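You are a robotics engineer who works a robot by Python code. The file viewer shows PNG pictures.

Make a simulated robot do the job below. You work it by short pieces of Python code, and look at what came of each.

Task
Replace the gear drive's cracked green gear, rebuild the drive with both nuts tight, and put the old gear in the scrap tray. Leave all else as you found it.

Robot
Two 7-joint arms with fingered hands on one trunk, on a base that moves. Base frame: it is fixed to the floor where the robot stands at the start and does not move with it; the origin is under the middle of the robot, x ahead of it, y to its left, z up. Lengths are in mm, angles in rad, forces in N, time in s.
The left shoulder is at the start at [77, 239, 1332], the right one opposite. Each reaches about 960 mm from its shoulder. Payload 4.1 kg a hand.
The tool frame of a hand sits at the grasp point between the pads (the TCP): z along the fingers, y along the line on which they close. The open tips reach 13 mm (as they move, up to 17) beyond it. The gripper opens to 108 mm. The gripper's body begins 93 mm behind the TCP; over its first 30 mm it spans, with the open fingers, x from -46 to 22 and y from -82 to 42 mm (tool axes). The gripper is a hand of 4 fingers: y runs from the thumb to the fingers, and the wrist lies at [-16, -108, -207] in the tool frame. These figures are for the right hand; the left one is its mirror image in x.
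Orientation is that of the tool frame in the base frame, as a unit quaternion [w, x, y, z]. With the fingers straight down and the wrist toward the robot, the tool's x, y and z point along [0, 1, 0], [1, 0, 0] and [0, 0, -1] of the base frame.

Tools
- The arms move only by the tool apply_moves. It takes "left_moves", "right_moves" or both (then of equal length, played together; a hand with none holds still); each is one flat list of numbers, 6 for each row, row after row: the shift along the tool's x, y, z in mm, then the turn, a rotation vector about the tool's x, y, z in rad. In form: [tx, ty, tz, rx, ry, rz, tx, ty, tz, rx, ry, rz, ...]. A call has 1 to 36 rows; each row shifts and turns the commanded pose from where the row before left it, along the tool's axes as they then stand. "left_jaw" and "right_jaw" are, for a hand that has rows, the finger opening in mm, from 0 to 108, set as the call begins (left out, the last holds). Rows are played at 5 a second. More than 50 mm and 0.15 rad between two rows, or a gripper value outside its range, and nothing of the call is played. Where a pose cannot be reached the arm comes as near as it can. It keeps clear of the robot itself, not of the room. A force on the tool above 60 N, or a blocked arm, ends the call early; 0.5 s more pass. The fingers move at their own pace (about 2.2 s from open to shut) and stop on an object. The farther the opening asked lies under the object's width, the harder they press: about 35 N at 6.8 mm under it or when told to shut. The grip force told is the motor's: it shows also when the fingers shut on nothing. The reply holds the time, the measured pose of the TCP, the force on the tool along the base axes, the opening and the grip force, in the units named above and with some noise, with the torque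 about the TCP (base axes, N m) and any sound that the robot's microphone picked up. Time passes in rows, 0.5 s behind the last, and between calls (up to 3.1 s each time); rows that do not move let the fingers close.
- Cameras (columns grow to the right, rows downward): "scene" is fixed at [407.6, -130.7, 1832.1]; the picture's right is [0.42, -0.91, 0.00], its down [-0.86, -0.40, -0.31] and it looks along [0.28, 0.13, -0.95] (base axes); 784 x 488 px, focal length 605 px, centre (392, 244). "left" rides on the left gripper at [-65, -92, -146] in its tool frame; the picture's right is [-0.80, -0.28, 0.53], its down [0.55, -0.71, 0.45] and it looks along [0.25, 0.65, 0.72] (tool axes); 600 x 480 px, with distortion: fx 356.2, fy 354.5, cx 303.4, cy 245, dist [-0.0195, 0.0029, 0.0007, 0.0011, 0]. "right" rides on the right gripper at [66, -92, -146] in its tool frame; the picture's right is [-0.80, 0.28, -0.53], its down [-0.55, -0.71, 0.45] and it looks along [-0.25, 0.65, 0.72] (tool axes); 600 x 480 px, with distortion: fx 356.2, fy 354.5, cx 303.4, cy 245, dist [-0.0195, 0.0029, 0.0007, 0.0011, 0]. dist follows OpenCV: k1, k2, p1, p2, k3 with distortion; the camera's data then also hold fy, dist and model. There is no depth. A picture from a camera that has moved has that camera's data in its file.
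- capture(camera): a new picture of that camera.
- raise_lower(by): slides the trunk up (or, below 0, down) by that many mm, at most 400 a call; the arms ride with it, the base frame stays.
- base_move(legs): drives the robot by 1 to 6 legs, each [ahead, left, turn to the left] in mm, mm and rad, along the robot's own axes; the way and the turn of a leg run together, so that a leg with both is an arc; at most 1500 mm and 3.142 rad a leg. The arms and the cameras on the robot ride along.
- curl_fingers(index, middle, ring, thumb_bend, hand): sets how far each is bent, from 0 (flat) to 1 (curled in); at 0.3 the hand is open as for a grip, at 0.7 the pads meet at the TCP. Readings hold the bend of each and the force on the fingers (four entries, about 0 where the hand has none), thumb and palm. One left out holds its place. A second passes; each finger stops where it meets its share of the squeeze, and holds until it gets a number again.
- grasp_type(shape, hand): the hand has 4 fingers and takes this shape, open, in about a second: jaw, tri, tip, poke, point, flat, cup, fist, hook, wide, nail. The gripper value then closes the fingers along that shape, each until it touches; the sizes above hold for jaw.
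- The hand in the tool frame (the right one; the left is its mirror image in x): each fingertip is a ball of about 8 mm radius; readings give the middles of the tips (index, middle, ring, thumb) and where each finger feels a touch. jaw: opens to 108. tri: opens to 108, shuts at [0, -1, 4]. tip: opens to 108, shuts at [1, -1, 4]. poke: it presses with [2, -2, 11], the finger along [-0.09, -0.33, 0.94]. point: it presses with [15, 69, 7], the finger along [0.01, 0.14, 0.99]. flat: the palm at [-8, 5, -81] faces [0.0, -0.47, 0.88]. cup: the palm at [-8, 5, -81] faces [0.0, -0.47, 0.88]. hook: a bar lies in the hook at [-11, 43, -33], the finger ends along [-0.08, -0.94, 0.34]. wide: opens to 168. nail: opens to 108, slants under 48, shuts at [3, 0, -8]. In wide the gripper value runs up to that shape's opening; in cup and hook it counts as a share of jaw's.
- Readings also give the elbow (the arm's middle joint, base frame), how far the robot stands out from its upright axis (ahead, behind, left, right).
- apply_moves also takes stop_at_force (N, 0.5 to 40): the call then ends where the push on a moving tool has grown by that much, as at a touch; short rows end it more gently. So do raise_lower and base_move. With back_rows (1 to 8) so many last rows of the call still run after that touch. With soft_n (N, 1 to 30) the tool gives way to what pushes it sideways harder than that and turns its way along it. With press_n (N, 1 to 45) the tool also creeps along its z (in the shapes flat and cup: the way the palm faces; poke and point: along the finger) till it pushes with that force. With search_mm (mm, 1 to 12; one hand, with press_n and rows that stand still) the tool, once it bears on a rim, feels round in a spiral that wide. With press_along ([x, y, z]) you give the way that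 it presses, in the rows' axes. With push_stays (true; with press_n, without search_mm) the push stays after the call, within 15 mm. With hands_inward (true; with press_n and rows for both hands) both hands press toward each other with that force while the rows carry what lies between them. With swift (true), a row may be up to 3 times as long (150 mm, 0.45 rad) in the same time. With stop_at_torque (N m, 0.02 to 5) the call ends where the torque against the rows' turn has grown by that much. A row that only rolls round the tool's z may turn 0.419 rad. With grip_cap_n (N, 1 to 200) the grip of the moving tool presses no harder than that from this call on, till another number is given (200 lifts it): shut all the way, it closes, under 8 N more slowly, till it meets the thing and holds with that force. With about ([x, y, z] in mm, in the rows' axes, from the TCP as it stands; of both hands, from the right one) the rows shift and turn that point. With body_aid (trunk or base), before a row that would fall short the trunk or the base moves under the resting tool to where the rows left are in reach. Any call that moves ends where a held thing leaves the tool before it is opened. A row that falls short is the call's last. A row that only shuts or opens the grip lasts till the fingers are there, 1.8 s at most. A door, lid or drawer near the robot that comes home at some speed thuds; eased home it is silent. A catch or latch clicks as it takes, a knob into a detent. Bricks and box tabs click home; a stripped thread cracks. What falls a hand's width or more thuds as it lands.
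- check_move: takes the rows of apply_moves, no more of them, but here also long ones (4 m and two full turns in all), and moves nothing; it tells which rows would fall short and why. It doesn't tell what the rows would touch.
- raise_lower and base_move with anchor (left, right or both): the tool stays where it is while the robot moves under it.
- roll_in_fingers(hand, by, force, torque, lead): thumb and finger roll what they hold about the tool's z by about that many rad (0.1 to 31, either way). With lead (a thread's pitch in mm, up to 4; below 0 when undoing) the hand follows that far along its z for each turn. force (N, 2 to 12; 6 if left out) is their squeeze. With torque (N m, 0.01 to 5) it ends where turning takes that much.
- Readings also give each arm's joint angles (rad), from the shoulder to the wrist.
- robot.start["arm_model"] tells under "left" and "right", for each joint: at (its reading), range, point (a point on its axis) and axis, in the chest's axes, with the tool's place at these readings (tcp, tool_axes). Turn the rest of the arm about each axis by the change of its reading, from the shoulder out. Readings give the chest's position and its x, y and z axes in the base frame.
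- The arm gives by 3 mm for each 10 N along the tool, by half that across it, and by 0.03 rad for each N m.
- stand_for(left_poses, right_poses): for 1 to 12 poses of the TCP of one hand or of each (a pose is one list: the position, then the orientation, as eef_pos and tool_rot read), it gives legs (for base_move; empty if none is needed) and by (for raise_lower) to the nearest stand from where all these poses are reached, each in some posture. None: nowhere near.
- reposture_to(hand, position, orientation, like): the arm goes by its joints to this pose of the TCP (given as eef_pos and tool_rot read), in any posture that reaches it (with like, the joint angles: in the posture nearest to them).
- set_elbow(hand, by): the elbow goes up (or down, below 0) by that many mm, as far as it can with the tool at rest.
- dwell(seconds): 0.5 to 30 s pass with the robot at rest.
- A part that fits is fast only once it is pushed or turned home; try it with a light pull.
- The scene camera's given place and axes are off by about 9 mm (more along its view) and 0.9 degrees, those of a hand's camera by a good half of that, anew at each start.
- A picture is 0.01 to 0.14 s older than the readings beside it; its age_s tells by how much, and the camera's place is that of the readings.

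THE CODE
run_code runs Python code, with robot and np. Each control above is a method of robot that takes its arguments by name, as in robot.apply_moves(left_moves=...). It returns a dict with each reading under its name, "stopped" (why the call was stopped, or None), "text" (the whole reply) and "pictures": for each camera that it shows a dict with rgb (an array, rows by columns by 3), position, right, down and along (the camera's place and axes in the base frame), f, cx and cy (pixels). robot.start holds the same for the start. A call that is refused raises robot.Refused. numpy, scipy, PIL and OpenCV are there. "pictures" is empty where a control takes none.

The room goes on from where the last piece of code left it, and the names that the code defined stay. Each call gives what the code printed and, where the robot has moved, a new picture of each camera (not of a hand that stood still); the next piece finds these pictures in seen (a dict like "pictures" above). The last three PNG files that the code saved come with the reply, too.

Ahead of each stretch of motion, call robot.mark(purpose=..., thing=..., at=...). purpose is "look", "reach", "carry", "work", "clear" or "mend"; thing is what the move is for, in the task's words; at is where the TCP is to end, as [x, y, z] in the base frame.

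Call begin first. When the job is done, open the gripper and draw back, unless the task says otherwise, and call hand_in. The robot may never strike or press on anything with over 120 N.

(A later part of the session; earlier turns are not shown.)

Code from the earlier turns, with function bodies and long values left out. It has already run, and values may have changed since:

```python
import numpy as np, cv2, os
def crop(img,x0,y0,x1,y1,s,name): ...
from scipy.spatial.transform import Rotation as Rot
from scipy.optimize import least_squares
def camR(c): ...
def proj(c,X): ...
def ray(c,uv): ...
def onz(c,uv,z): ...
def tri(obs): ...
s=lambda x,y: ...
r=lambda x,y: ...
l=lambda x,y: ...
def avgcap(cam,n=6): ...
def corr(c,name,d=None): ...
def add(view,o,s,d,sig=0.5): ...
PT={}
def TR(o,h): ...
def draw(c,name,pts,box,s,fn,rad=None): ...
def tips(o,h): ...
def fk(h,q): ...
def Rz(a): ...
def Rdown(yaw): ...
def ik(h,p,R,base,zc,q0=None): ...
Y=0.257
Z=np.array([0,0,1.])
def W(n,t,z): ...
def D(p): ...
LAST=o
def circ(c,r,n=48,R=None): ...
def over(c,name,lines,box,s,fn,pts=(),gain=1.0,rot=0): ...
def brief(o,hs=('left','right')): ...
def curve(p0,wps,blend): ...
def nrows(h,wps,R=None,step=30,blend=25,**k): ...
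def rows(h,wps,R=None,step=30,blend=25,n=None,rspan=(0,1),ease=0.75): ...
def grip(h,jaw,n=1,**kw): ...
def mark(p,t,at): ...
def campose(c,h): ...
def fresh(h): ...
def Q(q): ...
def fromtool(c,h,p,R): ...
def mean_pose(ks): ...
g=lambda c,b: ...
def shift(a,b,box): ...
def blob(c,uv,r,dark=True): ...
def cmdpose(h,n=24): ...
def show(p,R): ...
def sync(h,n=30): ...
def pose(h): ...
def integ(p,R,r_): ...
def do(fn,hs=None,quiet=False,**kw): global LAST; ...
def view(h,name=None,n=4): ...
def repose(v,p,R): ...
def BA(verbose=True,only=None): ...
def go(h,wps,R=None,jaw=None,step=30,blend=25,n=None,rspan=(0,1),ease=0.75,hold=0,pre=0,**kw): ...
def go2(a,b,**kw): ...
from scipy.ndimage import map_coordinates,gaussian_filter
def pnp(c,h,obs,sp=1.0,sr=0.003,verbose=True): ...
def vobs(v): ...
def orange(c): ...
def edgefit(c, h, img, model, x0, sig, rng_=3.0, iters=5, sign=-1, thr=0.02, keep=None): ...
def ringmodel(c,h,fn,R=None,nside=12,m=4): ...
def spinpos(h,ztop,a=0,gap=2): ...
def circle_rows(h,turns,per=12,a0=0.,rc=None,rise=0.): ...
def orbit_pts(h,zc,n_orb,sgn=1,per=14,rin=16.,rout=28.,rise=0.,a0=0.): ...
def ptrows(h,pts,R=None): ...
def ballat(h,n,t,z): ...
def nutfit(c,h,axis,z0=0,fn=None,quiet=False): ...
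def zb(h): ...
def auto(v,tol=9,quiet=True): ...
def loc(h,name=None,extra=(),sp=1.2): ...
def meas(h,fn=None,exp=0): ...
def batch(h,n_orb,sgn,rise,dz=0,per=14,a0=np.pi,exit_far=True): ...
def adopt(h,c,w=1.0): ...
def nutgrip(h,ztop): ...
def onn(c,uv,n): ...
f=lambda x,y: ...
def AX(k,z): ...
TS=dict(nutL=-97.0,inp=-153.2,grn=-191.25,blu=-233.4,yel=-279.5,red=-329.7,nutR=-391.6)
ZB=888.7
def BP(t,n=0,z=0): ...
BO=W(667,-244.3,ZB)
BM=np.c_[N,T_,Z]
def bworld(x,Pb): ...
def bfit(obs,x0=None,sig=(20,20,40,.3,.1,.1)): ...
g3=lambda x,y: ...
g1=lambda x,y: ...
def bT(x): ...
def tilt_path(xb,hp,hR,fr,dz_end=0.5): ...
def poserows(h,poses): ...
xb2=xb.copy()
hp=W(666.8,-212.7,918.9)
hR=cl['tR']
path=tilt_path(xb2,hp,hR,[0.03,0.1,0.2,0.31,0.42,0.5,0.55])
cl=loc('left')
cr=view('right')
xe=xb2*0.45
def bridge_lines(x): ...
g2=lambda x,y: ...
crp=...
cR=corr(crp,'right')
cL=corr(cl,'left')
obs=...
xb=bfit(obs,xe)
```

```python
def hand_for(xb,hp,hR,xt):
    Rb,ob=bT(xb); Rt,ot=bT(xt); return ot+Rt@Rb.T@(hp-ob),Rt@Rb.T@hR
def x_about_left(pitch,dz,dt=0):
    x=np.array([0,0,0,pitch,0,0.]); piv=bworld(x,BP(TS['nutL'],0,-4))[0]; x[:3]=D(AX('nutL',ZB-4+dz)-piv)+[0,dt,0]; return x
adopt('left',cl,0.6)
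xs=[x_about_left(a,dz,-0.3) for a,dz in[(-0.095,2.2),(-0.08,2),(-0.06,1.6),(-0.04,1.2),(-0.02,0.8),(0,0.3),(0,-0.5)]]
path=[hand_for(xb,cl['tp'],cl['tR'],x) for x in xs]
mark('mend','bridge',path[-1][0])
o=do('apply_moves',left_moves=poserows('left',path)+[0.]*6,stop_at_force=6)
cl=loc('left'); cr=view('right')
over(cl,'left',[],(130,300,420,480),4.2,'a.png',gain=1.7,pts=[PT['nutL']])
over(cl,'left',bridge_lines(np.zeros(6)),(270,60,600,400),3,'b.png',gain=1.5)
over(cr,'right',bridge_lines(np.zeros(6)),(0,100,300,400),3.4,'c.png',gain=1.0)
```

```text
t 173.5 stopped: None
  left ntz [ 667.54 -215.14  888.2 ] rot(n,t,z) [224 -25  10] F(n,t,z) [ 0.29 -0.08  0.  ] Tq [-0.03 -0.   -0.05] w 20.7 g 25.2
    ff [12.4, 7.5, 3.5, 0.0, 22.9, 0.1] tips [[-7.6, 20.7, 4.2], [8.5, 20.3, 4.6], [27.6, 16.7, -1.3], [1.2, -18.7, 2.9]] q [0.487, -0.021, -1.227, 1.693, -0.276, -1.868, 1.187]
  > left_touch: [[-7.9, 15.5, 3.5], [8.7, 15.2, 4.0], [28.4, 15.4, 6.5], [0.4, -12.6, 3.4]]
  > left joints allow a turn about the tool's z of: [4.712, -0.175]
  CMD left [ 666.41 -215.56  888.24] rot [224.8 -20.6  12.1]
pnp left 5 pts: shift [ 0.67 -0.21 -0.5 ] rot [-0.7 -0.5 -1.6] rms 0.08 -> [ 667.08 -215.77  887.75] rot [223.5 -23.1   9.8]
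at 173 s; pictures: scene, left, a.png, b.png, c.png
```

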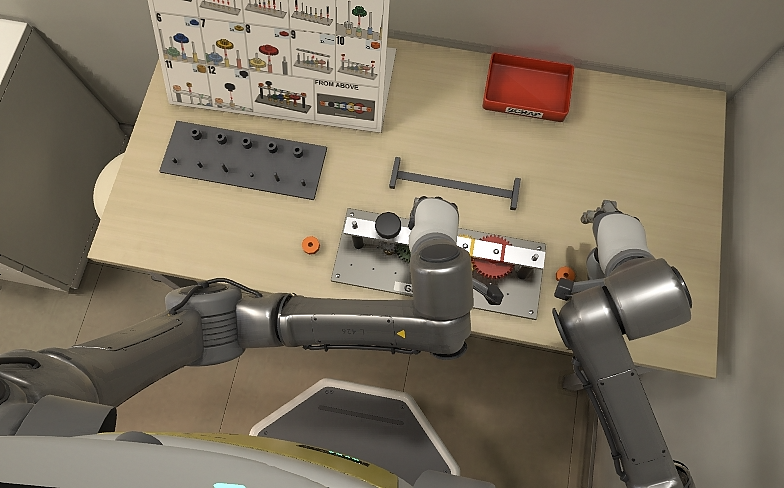

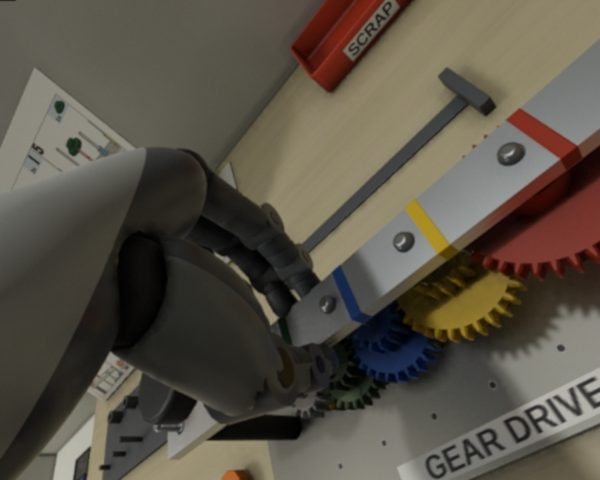

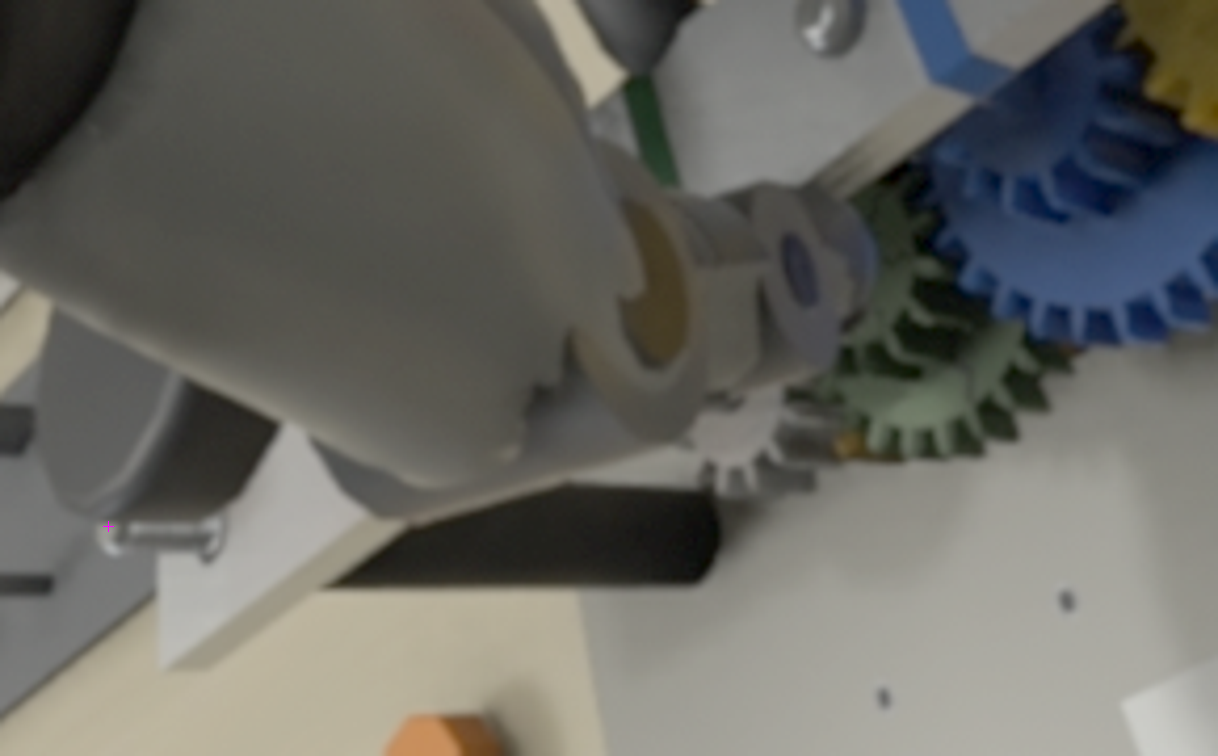

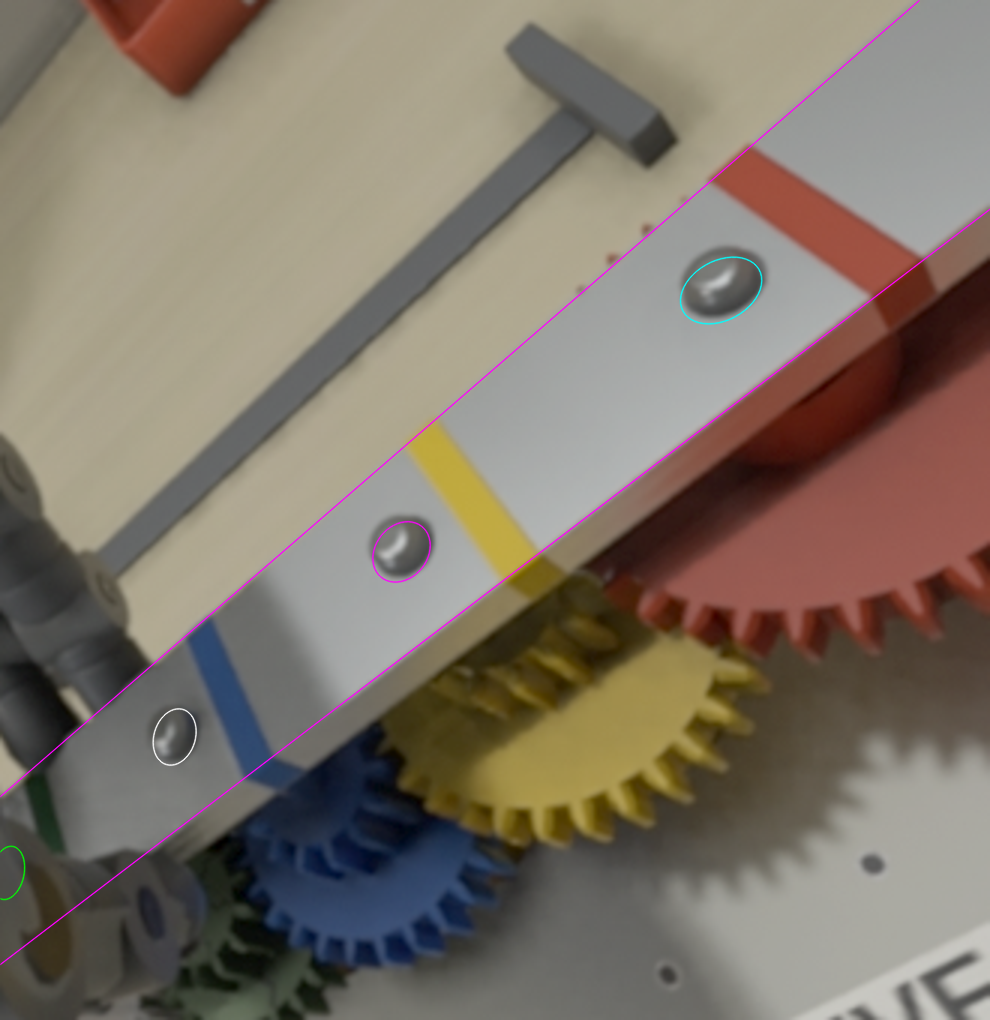

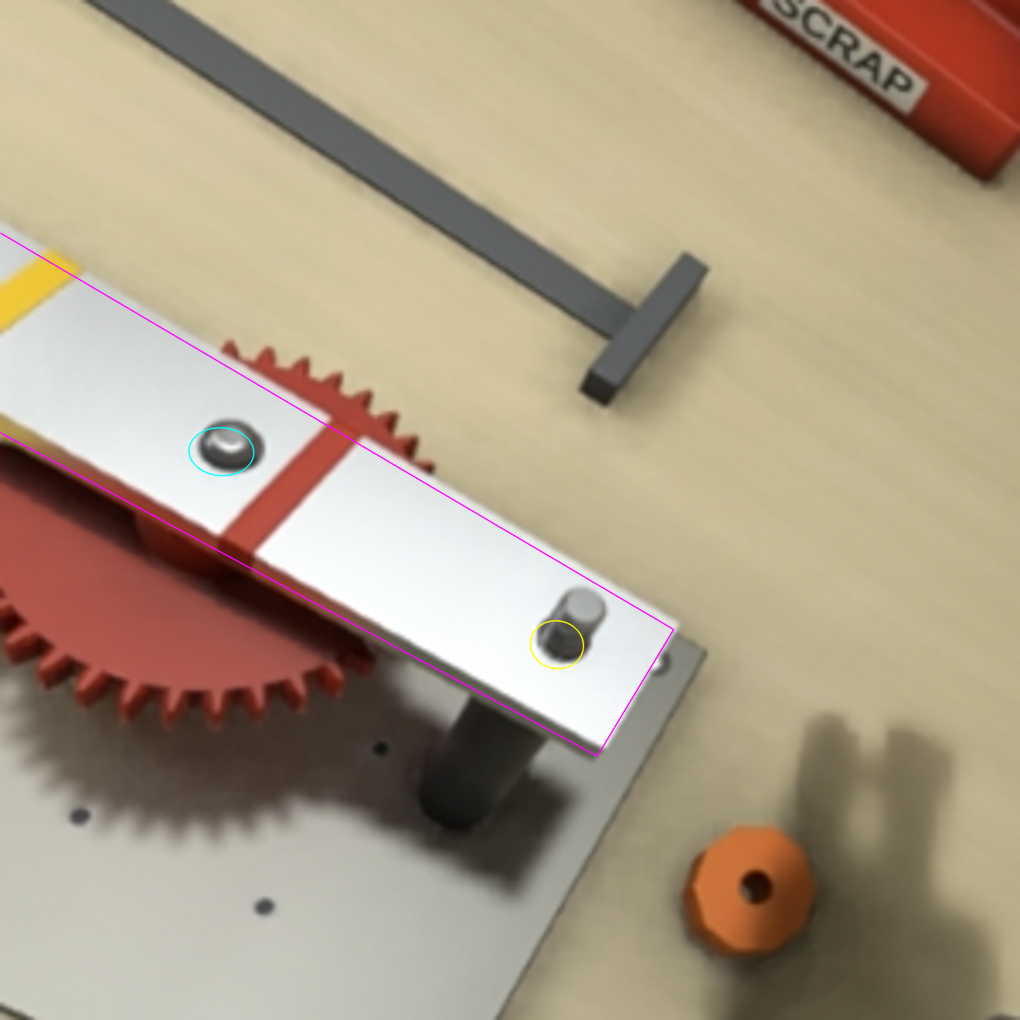

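```python
sync('left'); sync('right')
gl=W(667,-193,887.4); gr=W(667,-391.5,888.2); pr,_=pose('right')
a=dict(wps=[gl],R=Rdown(Y),jaw=48,pre=2,step=8); b=dict(wps=[W(667,-405,925),gr],R=Rdown(Y),jaw=48,step=16,blend=25)
n=10
print(robot.check_move(left_moves=[0.]*12+rows('left',a['wps'],a['R'],n=8),right_moves=rows('right',b['wps'],b['R'],n=10))['text'])
```

```text
every row is in reach
left fingertips at the last pose, as now bent (base frame): [[715.0, -20.0, 883.0], [711.0, -3.0, 883.0], [704.0, 13.0, 888.0], [676.0, -21.0, 884.0]]
right fingertips at the last pose, as now bent (base frame): [[801.0, -184.0, 884.0], [807.0, -203.0, 884.0], [745.0, -237.0, 948.0], [687.0, -231.0, 886.0]]
at 173 s; pictures: scene
```

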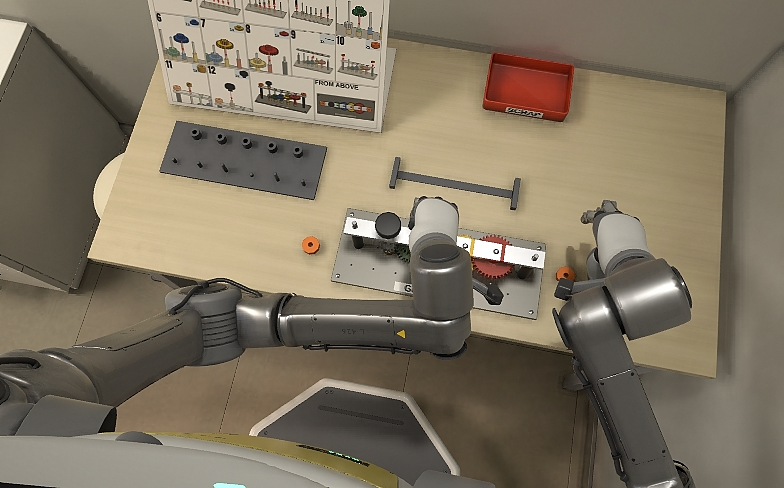

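```python
mark('mend','bridge',gl)
o=do('apply_moves',left_moves=[0.]*12+rows('left',a['wps'],a['R'],n=7)+[0.]*18,right_moves=[0.]*18+rows('right',b['wps'],b['R'],n=9),left_jaw=48,right_jaw=48)
```

```text
t 177.5 stopped: None
  left ntz [ 666.01 -193.44  887.1 ] rot(n,t,z) [8 3 1] F(n,t,z) [-0.68  0.18  0.5 ] Tq [ 0.01 -0.    0.01] w 47.4 g 0.0
    ff [0.0, 0.0, 0.0, 0.0, 0.1, 0.1] tips [[-8.2, 30.7, 5.0], [10.6, 31.7, 3.6], [27.0, 32.1, -0.1], [3.5, -32.9, 3.1]] q [0.389, 0.093, -1.141, 1.866, -0.23, -1.714, 1.206]
  right ntz [ 667.41 -391.5   888.5 ] rot(n,t,z) [-3  0  0] F(n,t,z) [-0.02  0.32  0.6 ] Tq [-0.    0.02 -0.04] w 48.5 g 0.1
    ff [0.0, 0.0, 0.1, 0.0, 0.0, 0.0] tips [[9.5, 32.5, 4.0], [-9.9, 33.1, 3.8], [-27.0, -6.9, -59.9], [-3.0, -31.9, 3.1]] q [-0.087, 0.508, -0.436, 2.258, 0.056, -1.393, 0.63]
  > left joints allow a turn about the tool's z of: [4.887, -0.524]
  > right joints allow a turn about the tool's z of: [0.349, -5.236]
  CMD left [ 667.  -193.   887.4] rot [0. 0. 0.]
  CMD right [ 667.  -391.5  888.2] rot [ 0. -0. -0.]
at 177 s; pictures: scene, right, left
```

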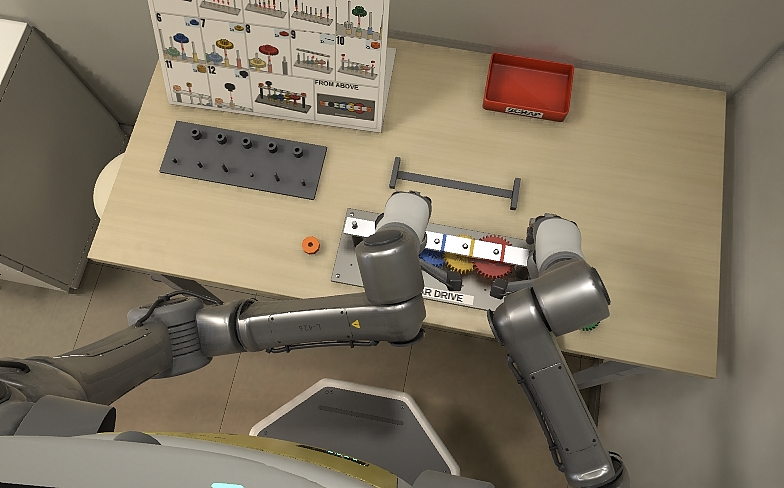

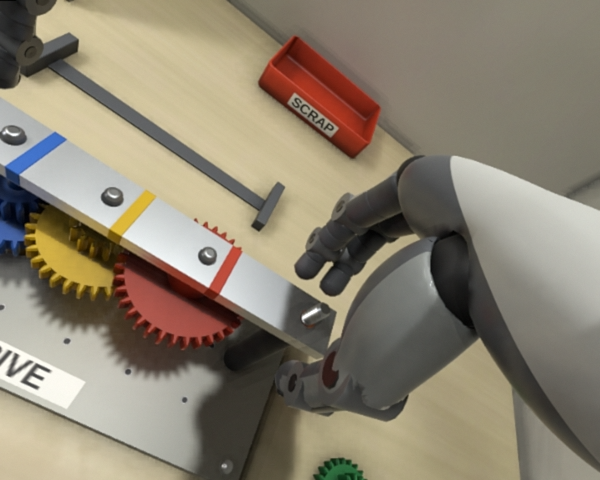

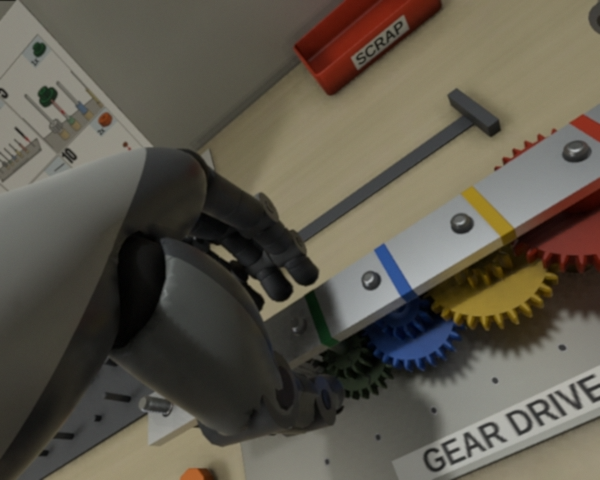

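```python
o=grip('left',0,grip_cap_n=30); o=grip('right',0,grip_cap_n=12)
sync('left'); sync('right')
BRL=loc('left'); BRR=loc('right'); BRPOSE={h:pose(h) for h in('left','right')}
pl,_=pose('left'); pr,_=pose('right')
mark('work','bridge',pl+42*Z)
o=do('apply_moves',left_moves=rows('left',[pl+42*Z],n=10,ease=0.3)+[0.]*18,right_moves=rows('right',[pr+42*Z],n=10,ease=0.3)+[0.]*18,stop_at_force=7)
```

```text
t 179.4 stopped: None
  left ntz [ 666.49 -193.57  888.3 ] rot(n,t,z) [8 3 0] F(n,t,z) [2.61 0.87 0.8 ] Tq [ 0.02  0.   -0.08] w 20.1 g 29.3
    ff [16.2, 9.4, 4.6, 0.0, 28.1, 0.0] tips [[-7.8, 18.9, 3.9], [8.6, 19.0, 3.2], [28.3, 20.2, -0.6], [0.5, -19.2, 2.8]] q [0.391, 0.094, -1.14, 1.868, -0.229, -1.71, 1.203]
  > left_mean force: [1.57, 0.44, 0.16]
  > left_touch: [[-8.3, 14.4, 4.2], [9.2, 13.9, 3.5], [28.3, 14.8, 0.5], [0.7, -13.7, 2.7]]
  > right_mean force: [-0.02, -0.09, -0.08]
  > left joints allow a turn about the tool's z of: [4.887, -0.524]
  CMD left [ 667.  -193.   887.4] rot [0. 0. 0.]
t 181.5 stopped: None
  right ntz [ 667.69 -392.4   888.6 ] rot(n,t,z) [-3  0 -2] F(n,t,z) [ 3.4   0.76 -0.8 ] Tq [ 0.05 -0.01 -0.03] w 22.1 g 11.4
    ff [6.9, 5.6, 0.0, 0.0, 10.1, 0.0] tips [[8.7, 18.2, 5.5], [-8.5, 18.1, 3.7], [-27.6, -7.1, -65.7], [-0.6, -21.6, 2.4]] q [-0.087, 0.508, -0.436, 2.258, 0.056, -1.391, 0.63]
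  > left_mean force: [1.91, 0.9, -0.03]
  > left_touch: [[-8.9, 14.4, 4.1], [9.5, 14.4, 3.4], [28.1, 13.9, -0.2], [0.7, -13.7, 3.1]]
  > right_mean force: [1.06, 0.13, 0.04]
  > right_touch: [[9.2, 12.7, 5.4], [-9.2, 13.2, 4.5], -, [-1.4, -14.0, 2.7]]
  > right joints allow a turn about the tool's z of: [0.349, -5.236]
  CMD right [ 667.  -391.5  888.2] rot [ 0. -0. -0.]
pnp left 5 pts: shift [ 0.3  -0.72 -0.04] rot [ 0.8 -0.2  0.3] rms 0.16 -> [ 666.99 -193.34  886.89] rot [ 4.1  1.4 -0.2]
no landmarks
t 184.6 stopped: None
  left ntz [ 667.6  -194.06  928.3 ] rot(n,t,z) [8 3 0] F(n,t,z) [-1.39  0.99 -2.  ] Tq [-0.03  0.02 -0.12] w 20.9 g 30.0
    ff [14.4, 9.4, 3.7, 0.1, 29.0, 0.1] tips [[-7.0, 18.6, 3.7], [10.1, 19.4, 3.9], [27.5, 18.2, 0.0], [0.5, -19.2, 2.8]] q [0.429, 0.072, -1.11, 1.946, -0.206, -1.822, 1.166]
  right ntz [ 667.22 -391.04  930.7 ] rot(n,t,z) [-3  0 -2] F(n,t,z) [0.75 0.11 0.7 ] Tq [ 0.    0.   -0.03] w 21.2 g 12.2
    ff [6.9, 4.6, 0.0, 0.1, 10.7, 0.0] tips [[10.0, 18.1, 5.5], [-8.5, 18.1, 3.7], [-27.6, -4.5, -71.1], [-0.6, -21.6, 2.4]] q [-0.04, 0.524, -0.41, 2.351, 0.103, -1.52, 0.637]
  > left_mean force: [-0.99, -0.09, -1.91]
  > left_touch: [[-7.9, 14.3, 4.2], [10.2, 13.9, 4.1], [27.4, 14.0, -0.5], [0.2, -14.0, 2.5]]
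  > right_mean force: [0.81, 0.1, 0.23]
  > right_touch: [[9.3, 11.4, 4.9], [-9.0, 12.0, 4.3], -, [-0.4, -16.0, 3.6]]
  > left joints allow a turn about the tool's z of: [4.887, -0.349]
  > right joints allow a turn about the tool's z of: [0.349, -5.236]
  CMD left [ 667.03 -192.7   929.32] rot [0. 0. 0.]
  CMD right [ 667.42 -391.76  929.96] rot [ 0. -0. -0.]
at 185 s; pictures: scene, right, left
```

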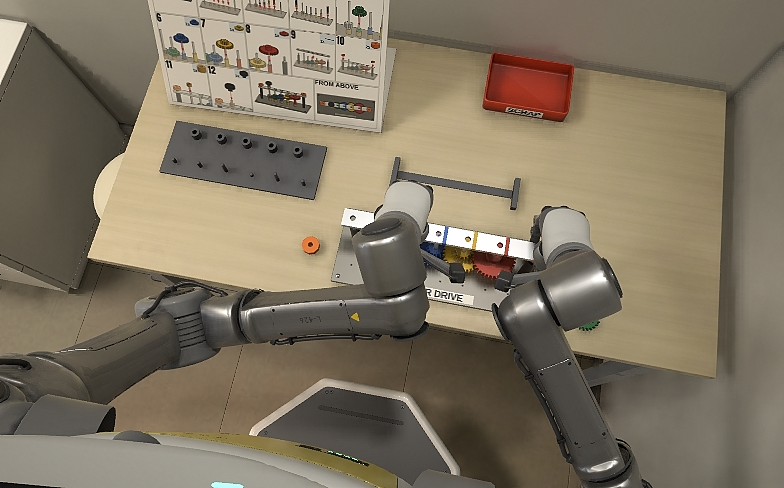

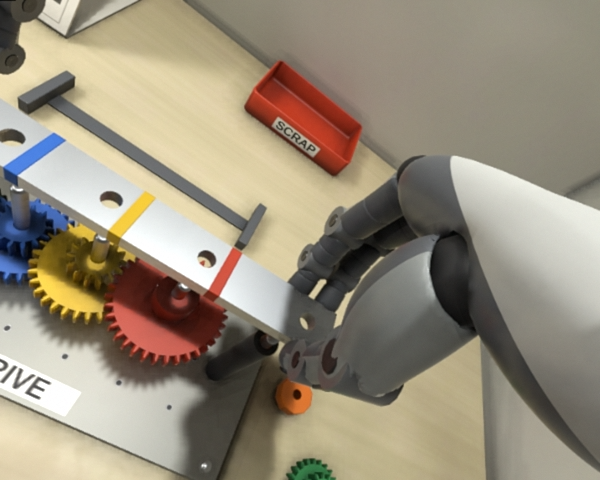

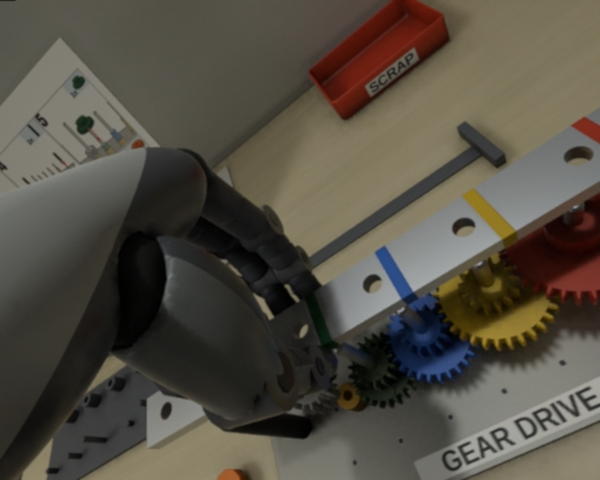

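```python
BRL1=loc('left'); BRR1=view('right')
mark('clear','bridge',pose('right')[0])
o=grip('right',70,n=3)
cl=loc('left'); cr=view('right')
over(BRL1,'left',[],(130,100,600,480),2.4,'a.png',gain=1.6)
over(cl,'left',[],(130,100,600,480),2.4,'b.png',gain=1.6)
print(o['left_wrist_force'],o['left_torque'],o['left_fingertips'],o['left_finger forces'])
```

```text
pnp left 5 pts: shift [-0.86 -0.92 -0.06] rot [ 0.4  0.7 -1.7] rms 0.14 -> [ 666.17 -193.62  929.26] rot [ 3.5  1.9 -2.2]
t 187.1 stopped: None
  right ntz [ 667.03 -390.99  930.7 ] rot(n,t,z) [-3  0  0] F(n,t,z) [ 0.51 -0.03 -0.6 ] Tq [0.01 0.02 0.02] w 70.8 g 0.0
    ff [0.0, 0.0, 0.0, 0.1, 0.0, 0.1] tips [[9.1, 41.9, 3.9], [-9.3, 42.0, 5.3], [-26.9, -8.0, -60.5], [-4.8, -42.9, 1.9]] q [-0.04, 0.525, -0.41, 2.353, 0.105, -1.52, 0.635]
  > left_mean force: [-0.16, -0.15, -1.88]
  > left_touch: [[-7.3, 13.8, 4.4], [10.0, 13.7, 4.1], [26.7, 13.3, -0.1], [0.9, -14.7, 3.1]]
  > right_mean force: [-0.03, 0.18, 0.14]
  > right joints allow a turn about the tool's z of: [0.349, -5.236]
  CMD right [ 667.42 -391.76  929.96] rot [ 0. -0. -0.]
pnp left 5 pts: shift [-0.55 -1.01 -0.07] rot [-0.1  0.4  1. ] rms 0.13 -> [ 666.48 -193.71  929.25] rot [2.6 1.9 1.6]
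[0.1, 0.2, -1.5] [-0.07, -0.03, 0.0] [[-7.0, 18.6, 3.7], [10.1, 19.4, 3.9], [27.5, 18.2, 0.0], [0.5, -19.2, 2.8]] [16.4, 8.6, 2.9, 0.0, 28.2, 0.1]
at 187 s; pictures: scene, right, a.png, b.png
```

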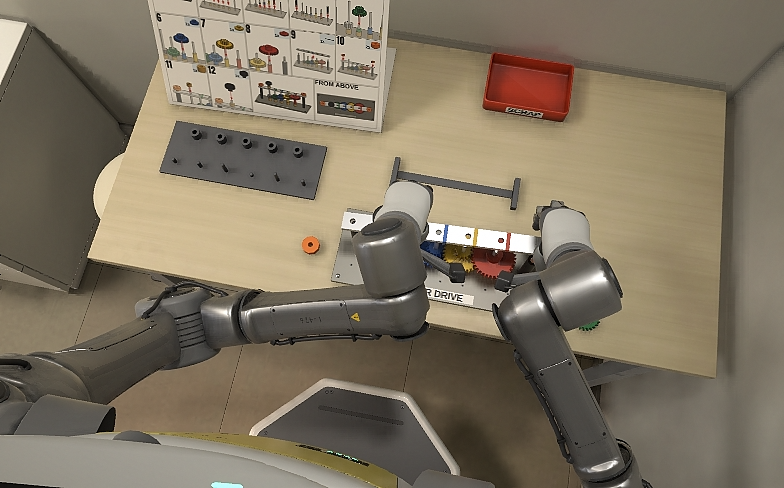

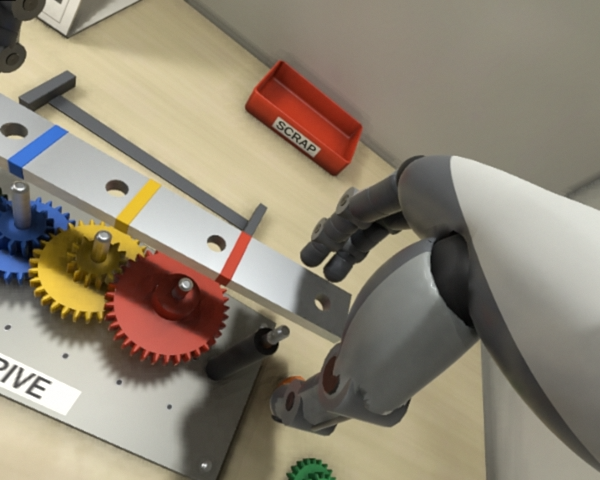

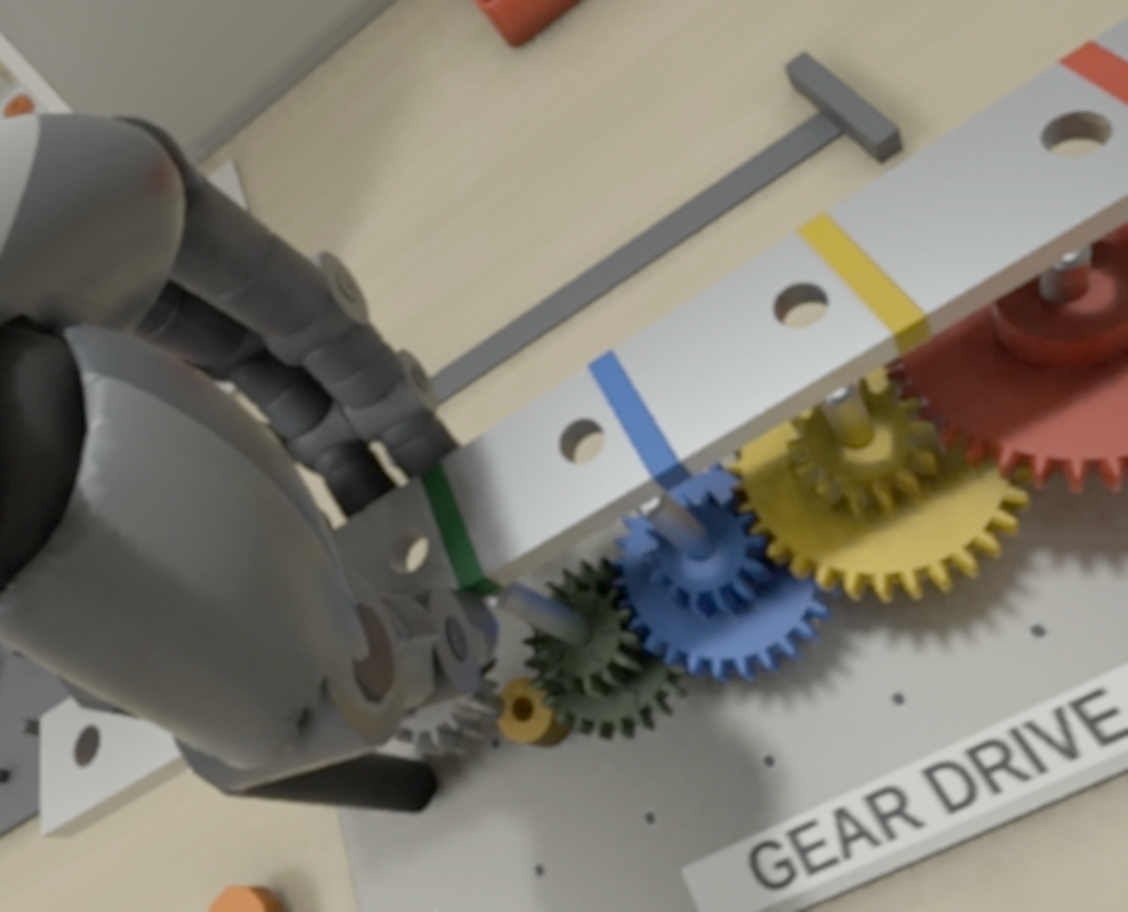

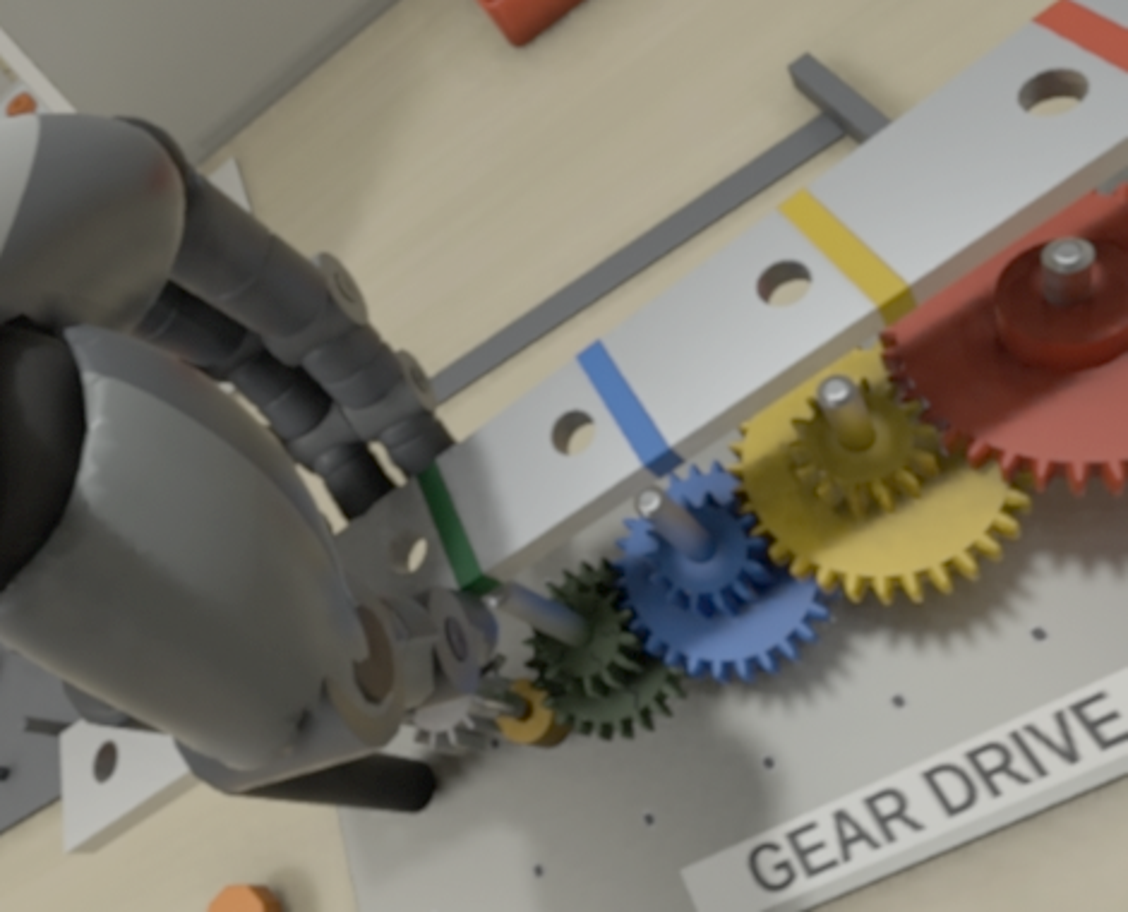

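```python
def barmodel(c,h,feats,m=24):
    cc=corr(c,h); Pb=[];Tb=[]
    for f_ in feats:
        if f_[0]=='line':
            a,b=np.array(f_[1]),np.array(f_[2]); n=max(3,int(np.linalg.norm(b-a)/3)); w=(np.arange(n)+.5)/n
            Pb.append(a+w[:,None]*(b-a)); Tb.append(np.tile((b-a)/np.linalg.norm(b-a),(n,1)))
        else:
            a=np.arange(m)*2*np.pi/m; Pb.append(f_[1]+f_[2]*np.c_[np.cos(a),np.sin(a),0*a]); Tb.append(np.c_[-np.sin(a),np.cos(a),0*a])
    Pb=np.concatenate(Pb);Tb=np.concatenate(Tb)
    def model(x):
        u=proj(cc,bworld(x,Pb)); d=proj(cc,bworld(x,Pb+0.3*Tb))-u; nr=np.c_[d[:,1],-d[:,0]]; return u,nr/np.linalg.norm(nr,axis=1)[:,None]
    return model
gg=lambda x,y:np.array([130+x/2.4,100+y/2.4])
cL=corr(cl,'left'); cR=corr(pnp(cr,'right',[(PT['h8'],np.array([169.5,407.3]),.5),(PT['h7'],np.array([119.3,382.6]),.5),(PT['scFR'],np.array([206.5,466.5]),.7)]),'right')
obs=[(cL,BP(TS['red']),gg(1053,92)),(cL,BP(TS['yel']),gg(784,283)),(cL,BP(TS['blu']),gg(573,432)),(cL,BP(TS['grn']),gg(408,553)),(cL,BP(TS['nutL']),gg(105,762)),(cL,BP(-81,-14),gg(67,851)),(cL,BP(-81,14),gg(60,734)),
 (cR,BP(TS['nutR']),np.array([322.5,302.5])),(cR,BP(TS['red']),np.array([216.5,243])),(cR,BP(TS['yel']),np.array([117.5,187.5])),(cR,BP(TS['blu']),np.array([14,130.5]))]
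xb=bfit(obs,[0,0,42,0,0,0])
o=do('dwell',seconds=5,hs=['left'])
cl2=view('left'); cr2=view('right')
print('bar shift, right view',shift(cr,cr2,(195,225,265,262)),'left view',shift(cl,cl2,(545,100,600,160)),'left end',shift(cl,cl2,(150,400,190,460)),'background',shift(cl,cl2,(430,420,590,475)),shift(cr,cr2,(240,60,370,180)))
```

```text
pnp right 3 pts: shift [-0.23  0.12 -0.27] rot [0.2 0.2 0.2] rms 0.16 -> [ 667.19 -391.64  929.69] rot [-0.7  0.3 -0.1]
bridge [ 0.3  -0.16 45.31] [-52.5 -28.4  34.8] rms 0.60
t 192.1 stopped: None
  left ntz [ 667.72 -193.99  928.3 ] rot(n,t,z) [6 5 0] F(n,t,z) [-0.21  0.37 -2.2 ] Tq [-0.03  0.01  0.  ] w 19.8 g 30.2
    ff [15.7, 8.5, 4.2, 0.0, 28.5, 0.1] tips [[-10.2, 18.4, 3.4], [10.1, 19.4, 3.9], [27.1, 18.9, 0.4], [0.5, -19.2, 2.8]] q [0.428, 0.07, -1.11, 1.944, -0.208, -1.822, 1.168]
  > left_mean force: [0.06, 0.11, -1.86]
  > left_touch: [[-10.1, 14.7, 4.1], [10.1, 14.3, 3.5], [25.7, 14.2, 0.7], [1.4, -13.7, 3.4]]
  > right_mean force: [-0.04, 0.08, -0.04]
  CMD left [ 667.03 -192.7   929.32] rot [0. 0. 0.]
bar shift, right view [-1.21  5.3 ] left view [10.82  1.33] left end [ 3.12 -4.95] background [0.09 0.03] [ 0.01 -0.01]
at 192 s; pictures: scene
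```

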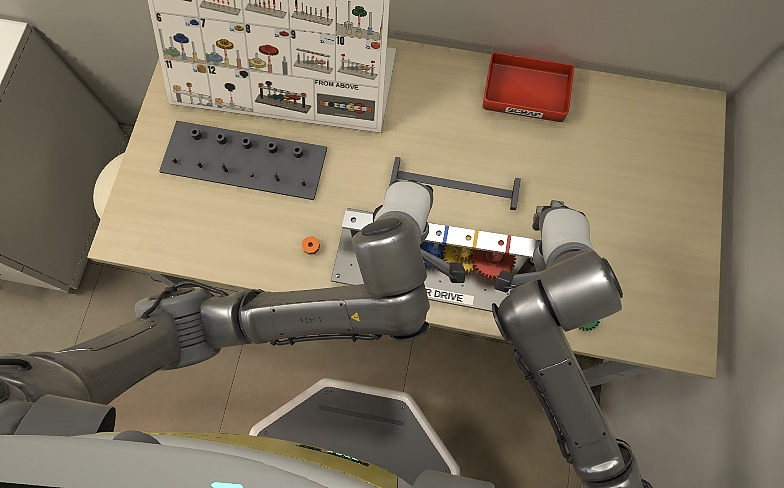

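```python
STRIPE={k:(TS[k]-9.0,TS[k]-14.0) for k in('grn','blu','yel','red')}
def barfeats(t0,t1,holes,stripes,ends=()):
    F=[('line',BP(t0,-14),BP(t1,-14)),('line',BP(t0,14),BP(t1,14))]
    F+=[('circ',BP(TS[k]),4.4) for k in holes]
    for k in stripes: F+=[('line',BP(t,-12),BP(t,12)) for t in STRIPE[k]]
    for t in ends: F+=[('line',BP(t,-13),BP(t,13))]
    return F
def multifit(cams,x0,sig,rngs=(9,6,4,3,2.5,2.5),thr=3.0):
    x=np.array(x0,float); Gs=[gaussian_filter(c['rgb'].astype(float),(0.7,0.7,0)) for c,md in cams]
    for rg in rngs:
        ts=np.arange(-rg,rg+.01,0.2); T=[]
        for (c,md),G in zip(cams,Gs):
            u,nr=md(x); S_=u[:,None,:]+ts[None,:,None]*nr[:,None,:]
            v=np.stack([map_coordinates(G[...,k],[S_[...,1]-.5,S_[...,0]-.5],order=1,mode='nearest') for k in range(3)],-1)
            d=np.linalg.norm(np.gradient(gaussian_filter(v,(0,2,0)),axis=1),axis=2)/0.2*np.exp(-(ts/rg)**2/2)[None]
            j=d.argmax(1); ok=(d.max(1)>thr)&(j>0)&(j<len(ts)-1)&(u[:,0]>3)&(u[:,0]<c['rgb'].shape[1]-3)&(u[:,1]>3)&(u[:,1]<c['rgb'].shape[0]-3)
            T.append((u+ts[j][:,None]*nr,nr,ok))
        f=lambda y:np.concatenate([((md(y)[0]-tg)*nr).sum(1)[ok]/max(0.4,rg/6) for (c,md),(tg,nr,ok) in zip(cams,T)]+[(y-x0)/sig])
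        s_=least_squares(f,x,loss='cauchy',x_scale=np.minimum(sig,1)); x=s_.x
    r_=s_.fun[:-len(x)]; return x,np.median(abs(r_))*max(0.4,rg/6),len(r_)
FL=barfeats(-215,-345,['blu','yel','red'],['blu','yel','red'])+[('circ',BP(TS['nutL']),4.4),('line',BP(-81,-13),BP(-81,13)),('line',BP(-82,-14),BP(-110,-14))]
FR=barfeats(-230,-385,['blu','yel','red','nutR'],['blu','yel','red'])
def bartrack(x0,cl_,cr_=None,fr=None):
    cams=[(cl_,barmodel(cl_,'left',FL))]+([(cr_,barmodel(cr_,'right',fr or FR))] if cr_ is not None else [])
    x,e,n=multifit(cams,x0,np.array([10,10,10,.1,.1,.1])); print('bar',x[:3],'pitch,roll,yaw',(x[3:]*1000).round(1),'med err %.2f n %d'%(e,n)); return x
def like(c,ref):
    c2=dict(ref); c2['rgb']=c['rgb']; return c2
crp=pnp(cr,'right',[(PT['h8'],np.array([169.5,407.3]),.5),(PT['h7'],np.array([119.3,382.6]),.5),(PT['scFR'],np.array([206.5,466.5]),.7)])
x1=bartrack(xb,cl,crp); x2=bartrack(x1,like(cl2,cl),like(cr2,crp))
for i in range(2):
    do('dwell',seconds=4,quiet=True); cl3=like(view('left'),cl); cr3=like(view('right'),crp); x2=bartrack(x2,cl3,cr3); print(LAST['left_fingertips'],LAST['left_finger forces'])
def featlines(x,F): return [bworld(x,[f_[1],f_[2]]) if f_[0]=='line' else bworld(x,circ(f_[1],f_[2])) for f_ in F]
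over(cl3,'left',featlines(x2,FL),(130,100,600,480),2.4,'a.png',gain=1.6); over(cr3,'right',featlines(x2,FR),(0,80,370,380),3,'b.png')
```

```text
pnp right 3 pts: shift [-0.23  0.12 -0.27] rot [0.2 0.2 0.2] rms 0.16 -> [ 667.19 -391.64  929.69] rot [-0.7  0.3 -0.1]
bar [ 0.21 -0.03 45.37] pitch,roll,yaw [-52.3  -4.   34.9] med err 0.29 n 471
bar [-1.59 -0.56 45.96] pitch,roll,yaw [-67.9   3.9   3.7] med err 0.30 n 463
bar [-3.28  0.3  51.26] pitch,roll,yaw [ -82.9 -504.6   26.4] med err 1.16 n 348
[[-10.2, 18.4, 3.4], [8.6, 18.8, 4.0], [27.6, 16.9, 0.1], [0.5, -19.2, 2.8]] [14.7, 8.8, 6.0, 0.1, 25.7, 0.0]
bar [-1.95  0.65 53.13] pitch,roll,yaw [-112.4 -197.5  -21.8] med err 1.10 n 357
[[-9.0, 17.6, 4.4], [8.6, 18.5, 5.5], [26.6, 16.0, -0.7], [0.5, -19.2, 2.8]] [15.6, 9.3, 6.5, 0.1, 26.9, 0.1]
at 200 s; pictures: scene, a.png, b.png
```

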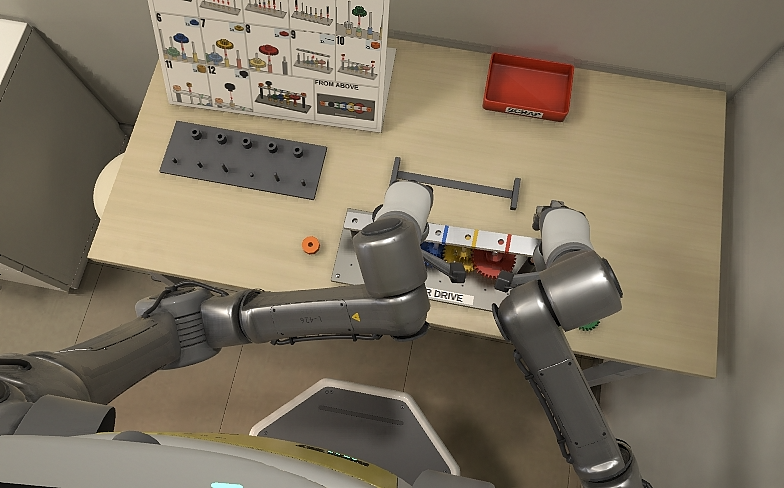

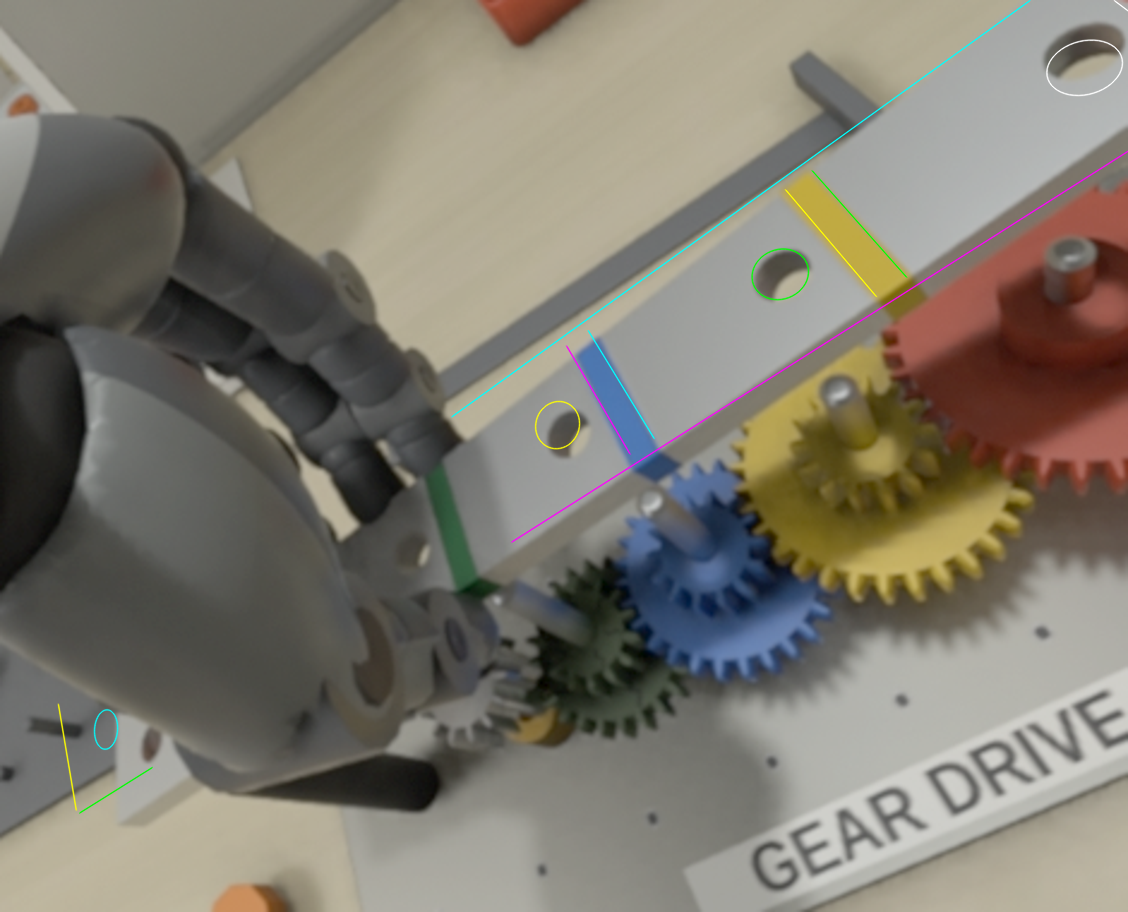

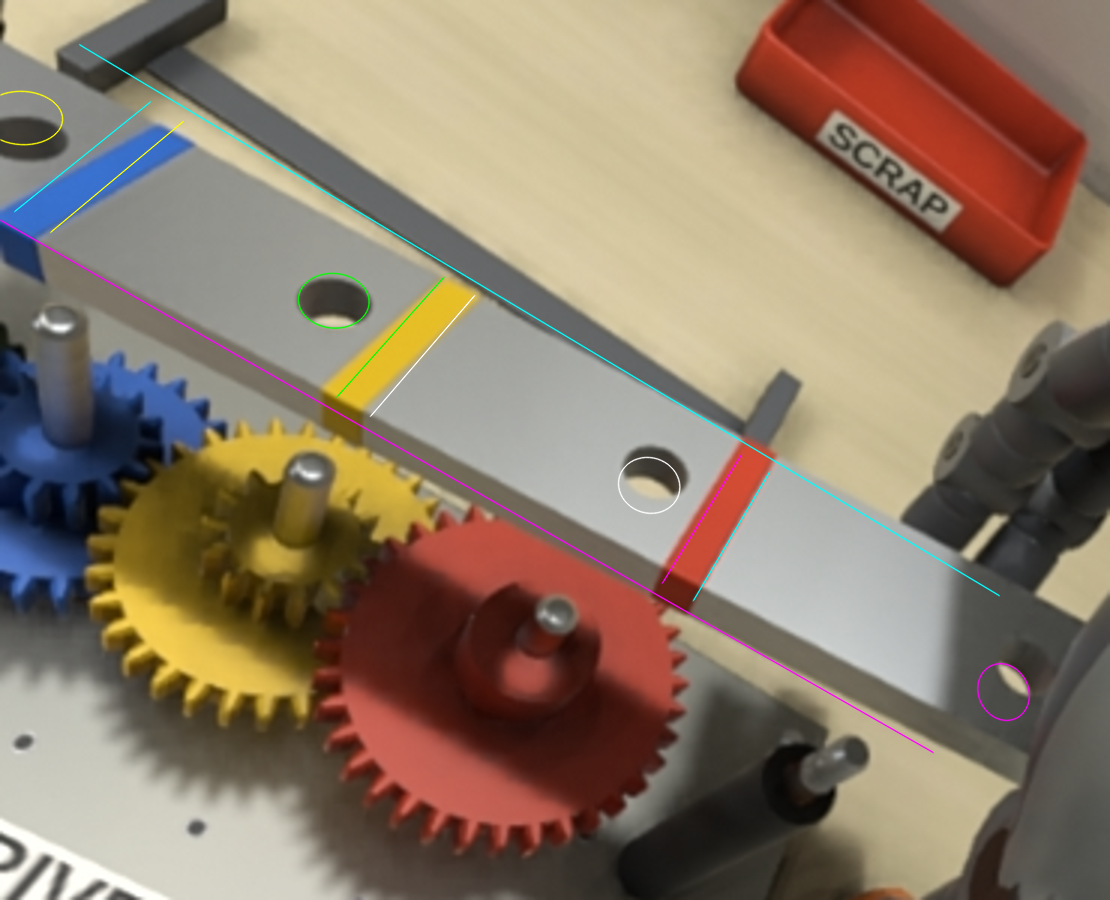

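```python
gr_=lambda x,y:np.array([x/3,80+y/3])
cL=corr(cl3,'left'); cR=corr(cr3,'right')
obs=[(cL,BP(TS['red']),gg(1084,53)),(cL,BP(TS['yel']),gg(783,275)),(cL,BP(TS['blu']),gg(569,434)),(cL,BP(TS['grn']),gg(413,552)),(cL,BP(TS['nutL']),gg(151,745)),(cL,BP(-81,-14),gg(120,824)),
 (cR,BP(TS['nutR']),gr_(1027,668)),(cR,BP(TS['red']),gr_(655,473)),(cR,BP(TS['yel']),gr_(334,303)),(cR,BP(TS['blu']),gr_(28,139))]
xb=bfit(obs,[0,0,48,-0.12,0,0],sig=(20,20,40,.3,.03,.1))
xb=bartrack(xb,cl3,cr3)
for k in TS: print(k,D(bworld(xb,BP(TS[k]))[0]))
over(cl3,'left',featlines(xb,FL),(130,100,600,480),2.4,'a.png',gain=1.6); over(cr3,'right',featlines(xb,FR),(0,80,370,380),3,'b.png')
over(cl3,'left',[],(30,360,190,480),7,'c.png',gain=1.8,pts=[PT['sock5']])
print(D(PT['sock5']),D(PT['pBR']),D(PT['pFR']),D(PT['pFL']))
```

```text
bridge [-2.72  0.11 50.6 ] [-177.8  -19.   -20.7] rms 0.64
bar [-2.81  0.32 50.84] pitch,roll,yaw [-179.6   54.5  -28.5] med err 0.30 n 458
nutL [667.64 -99.11 913.14]
inp [ 666.33 -154.38  923.21]
grn [ 665.43 -191.81  930.03]
blu [ 664.45 -233.26  937.59]
yel [ 663.37 -278.6   945.85]
red [ 662.19 -327.97  954.85]
nutR [ 660.74 -388.85  965.95]
[820.82  51.64 806.02] [847.64   4.36 784.43] [738.3    3.24 784.42] [739.7  302.21 784.43]
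at 200 s; pictures: a.png, b.png, c.png
```

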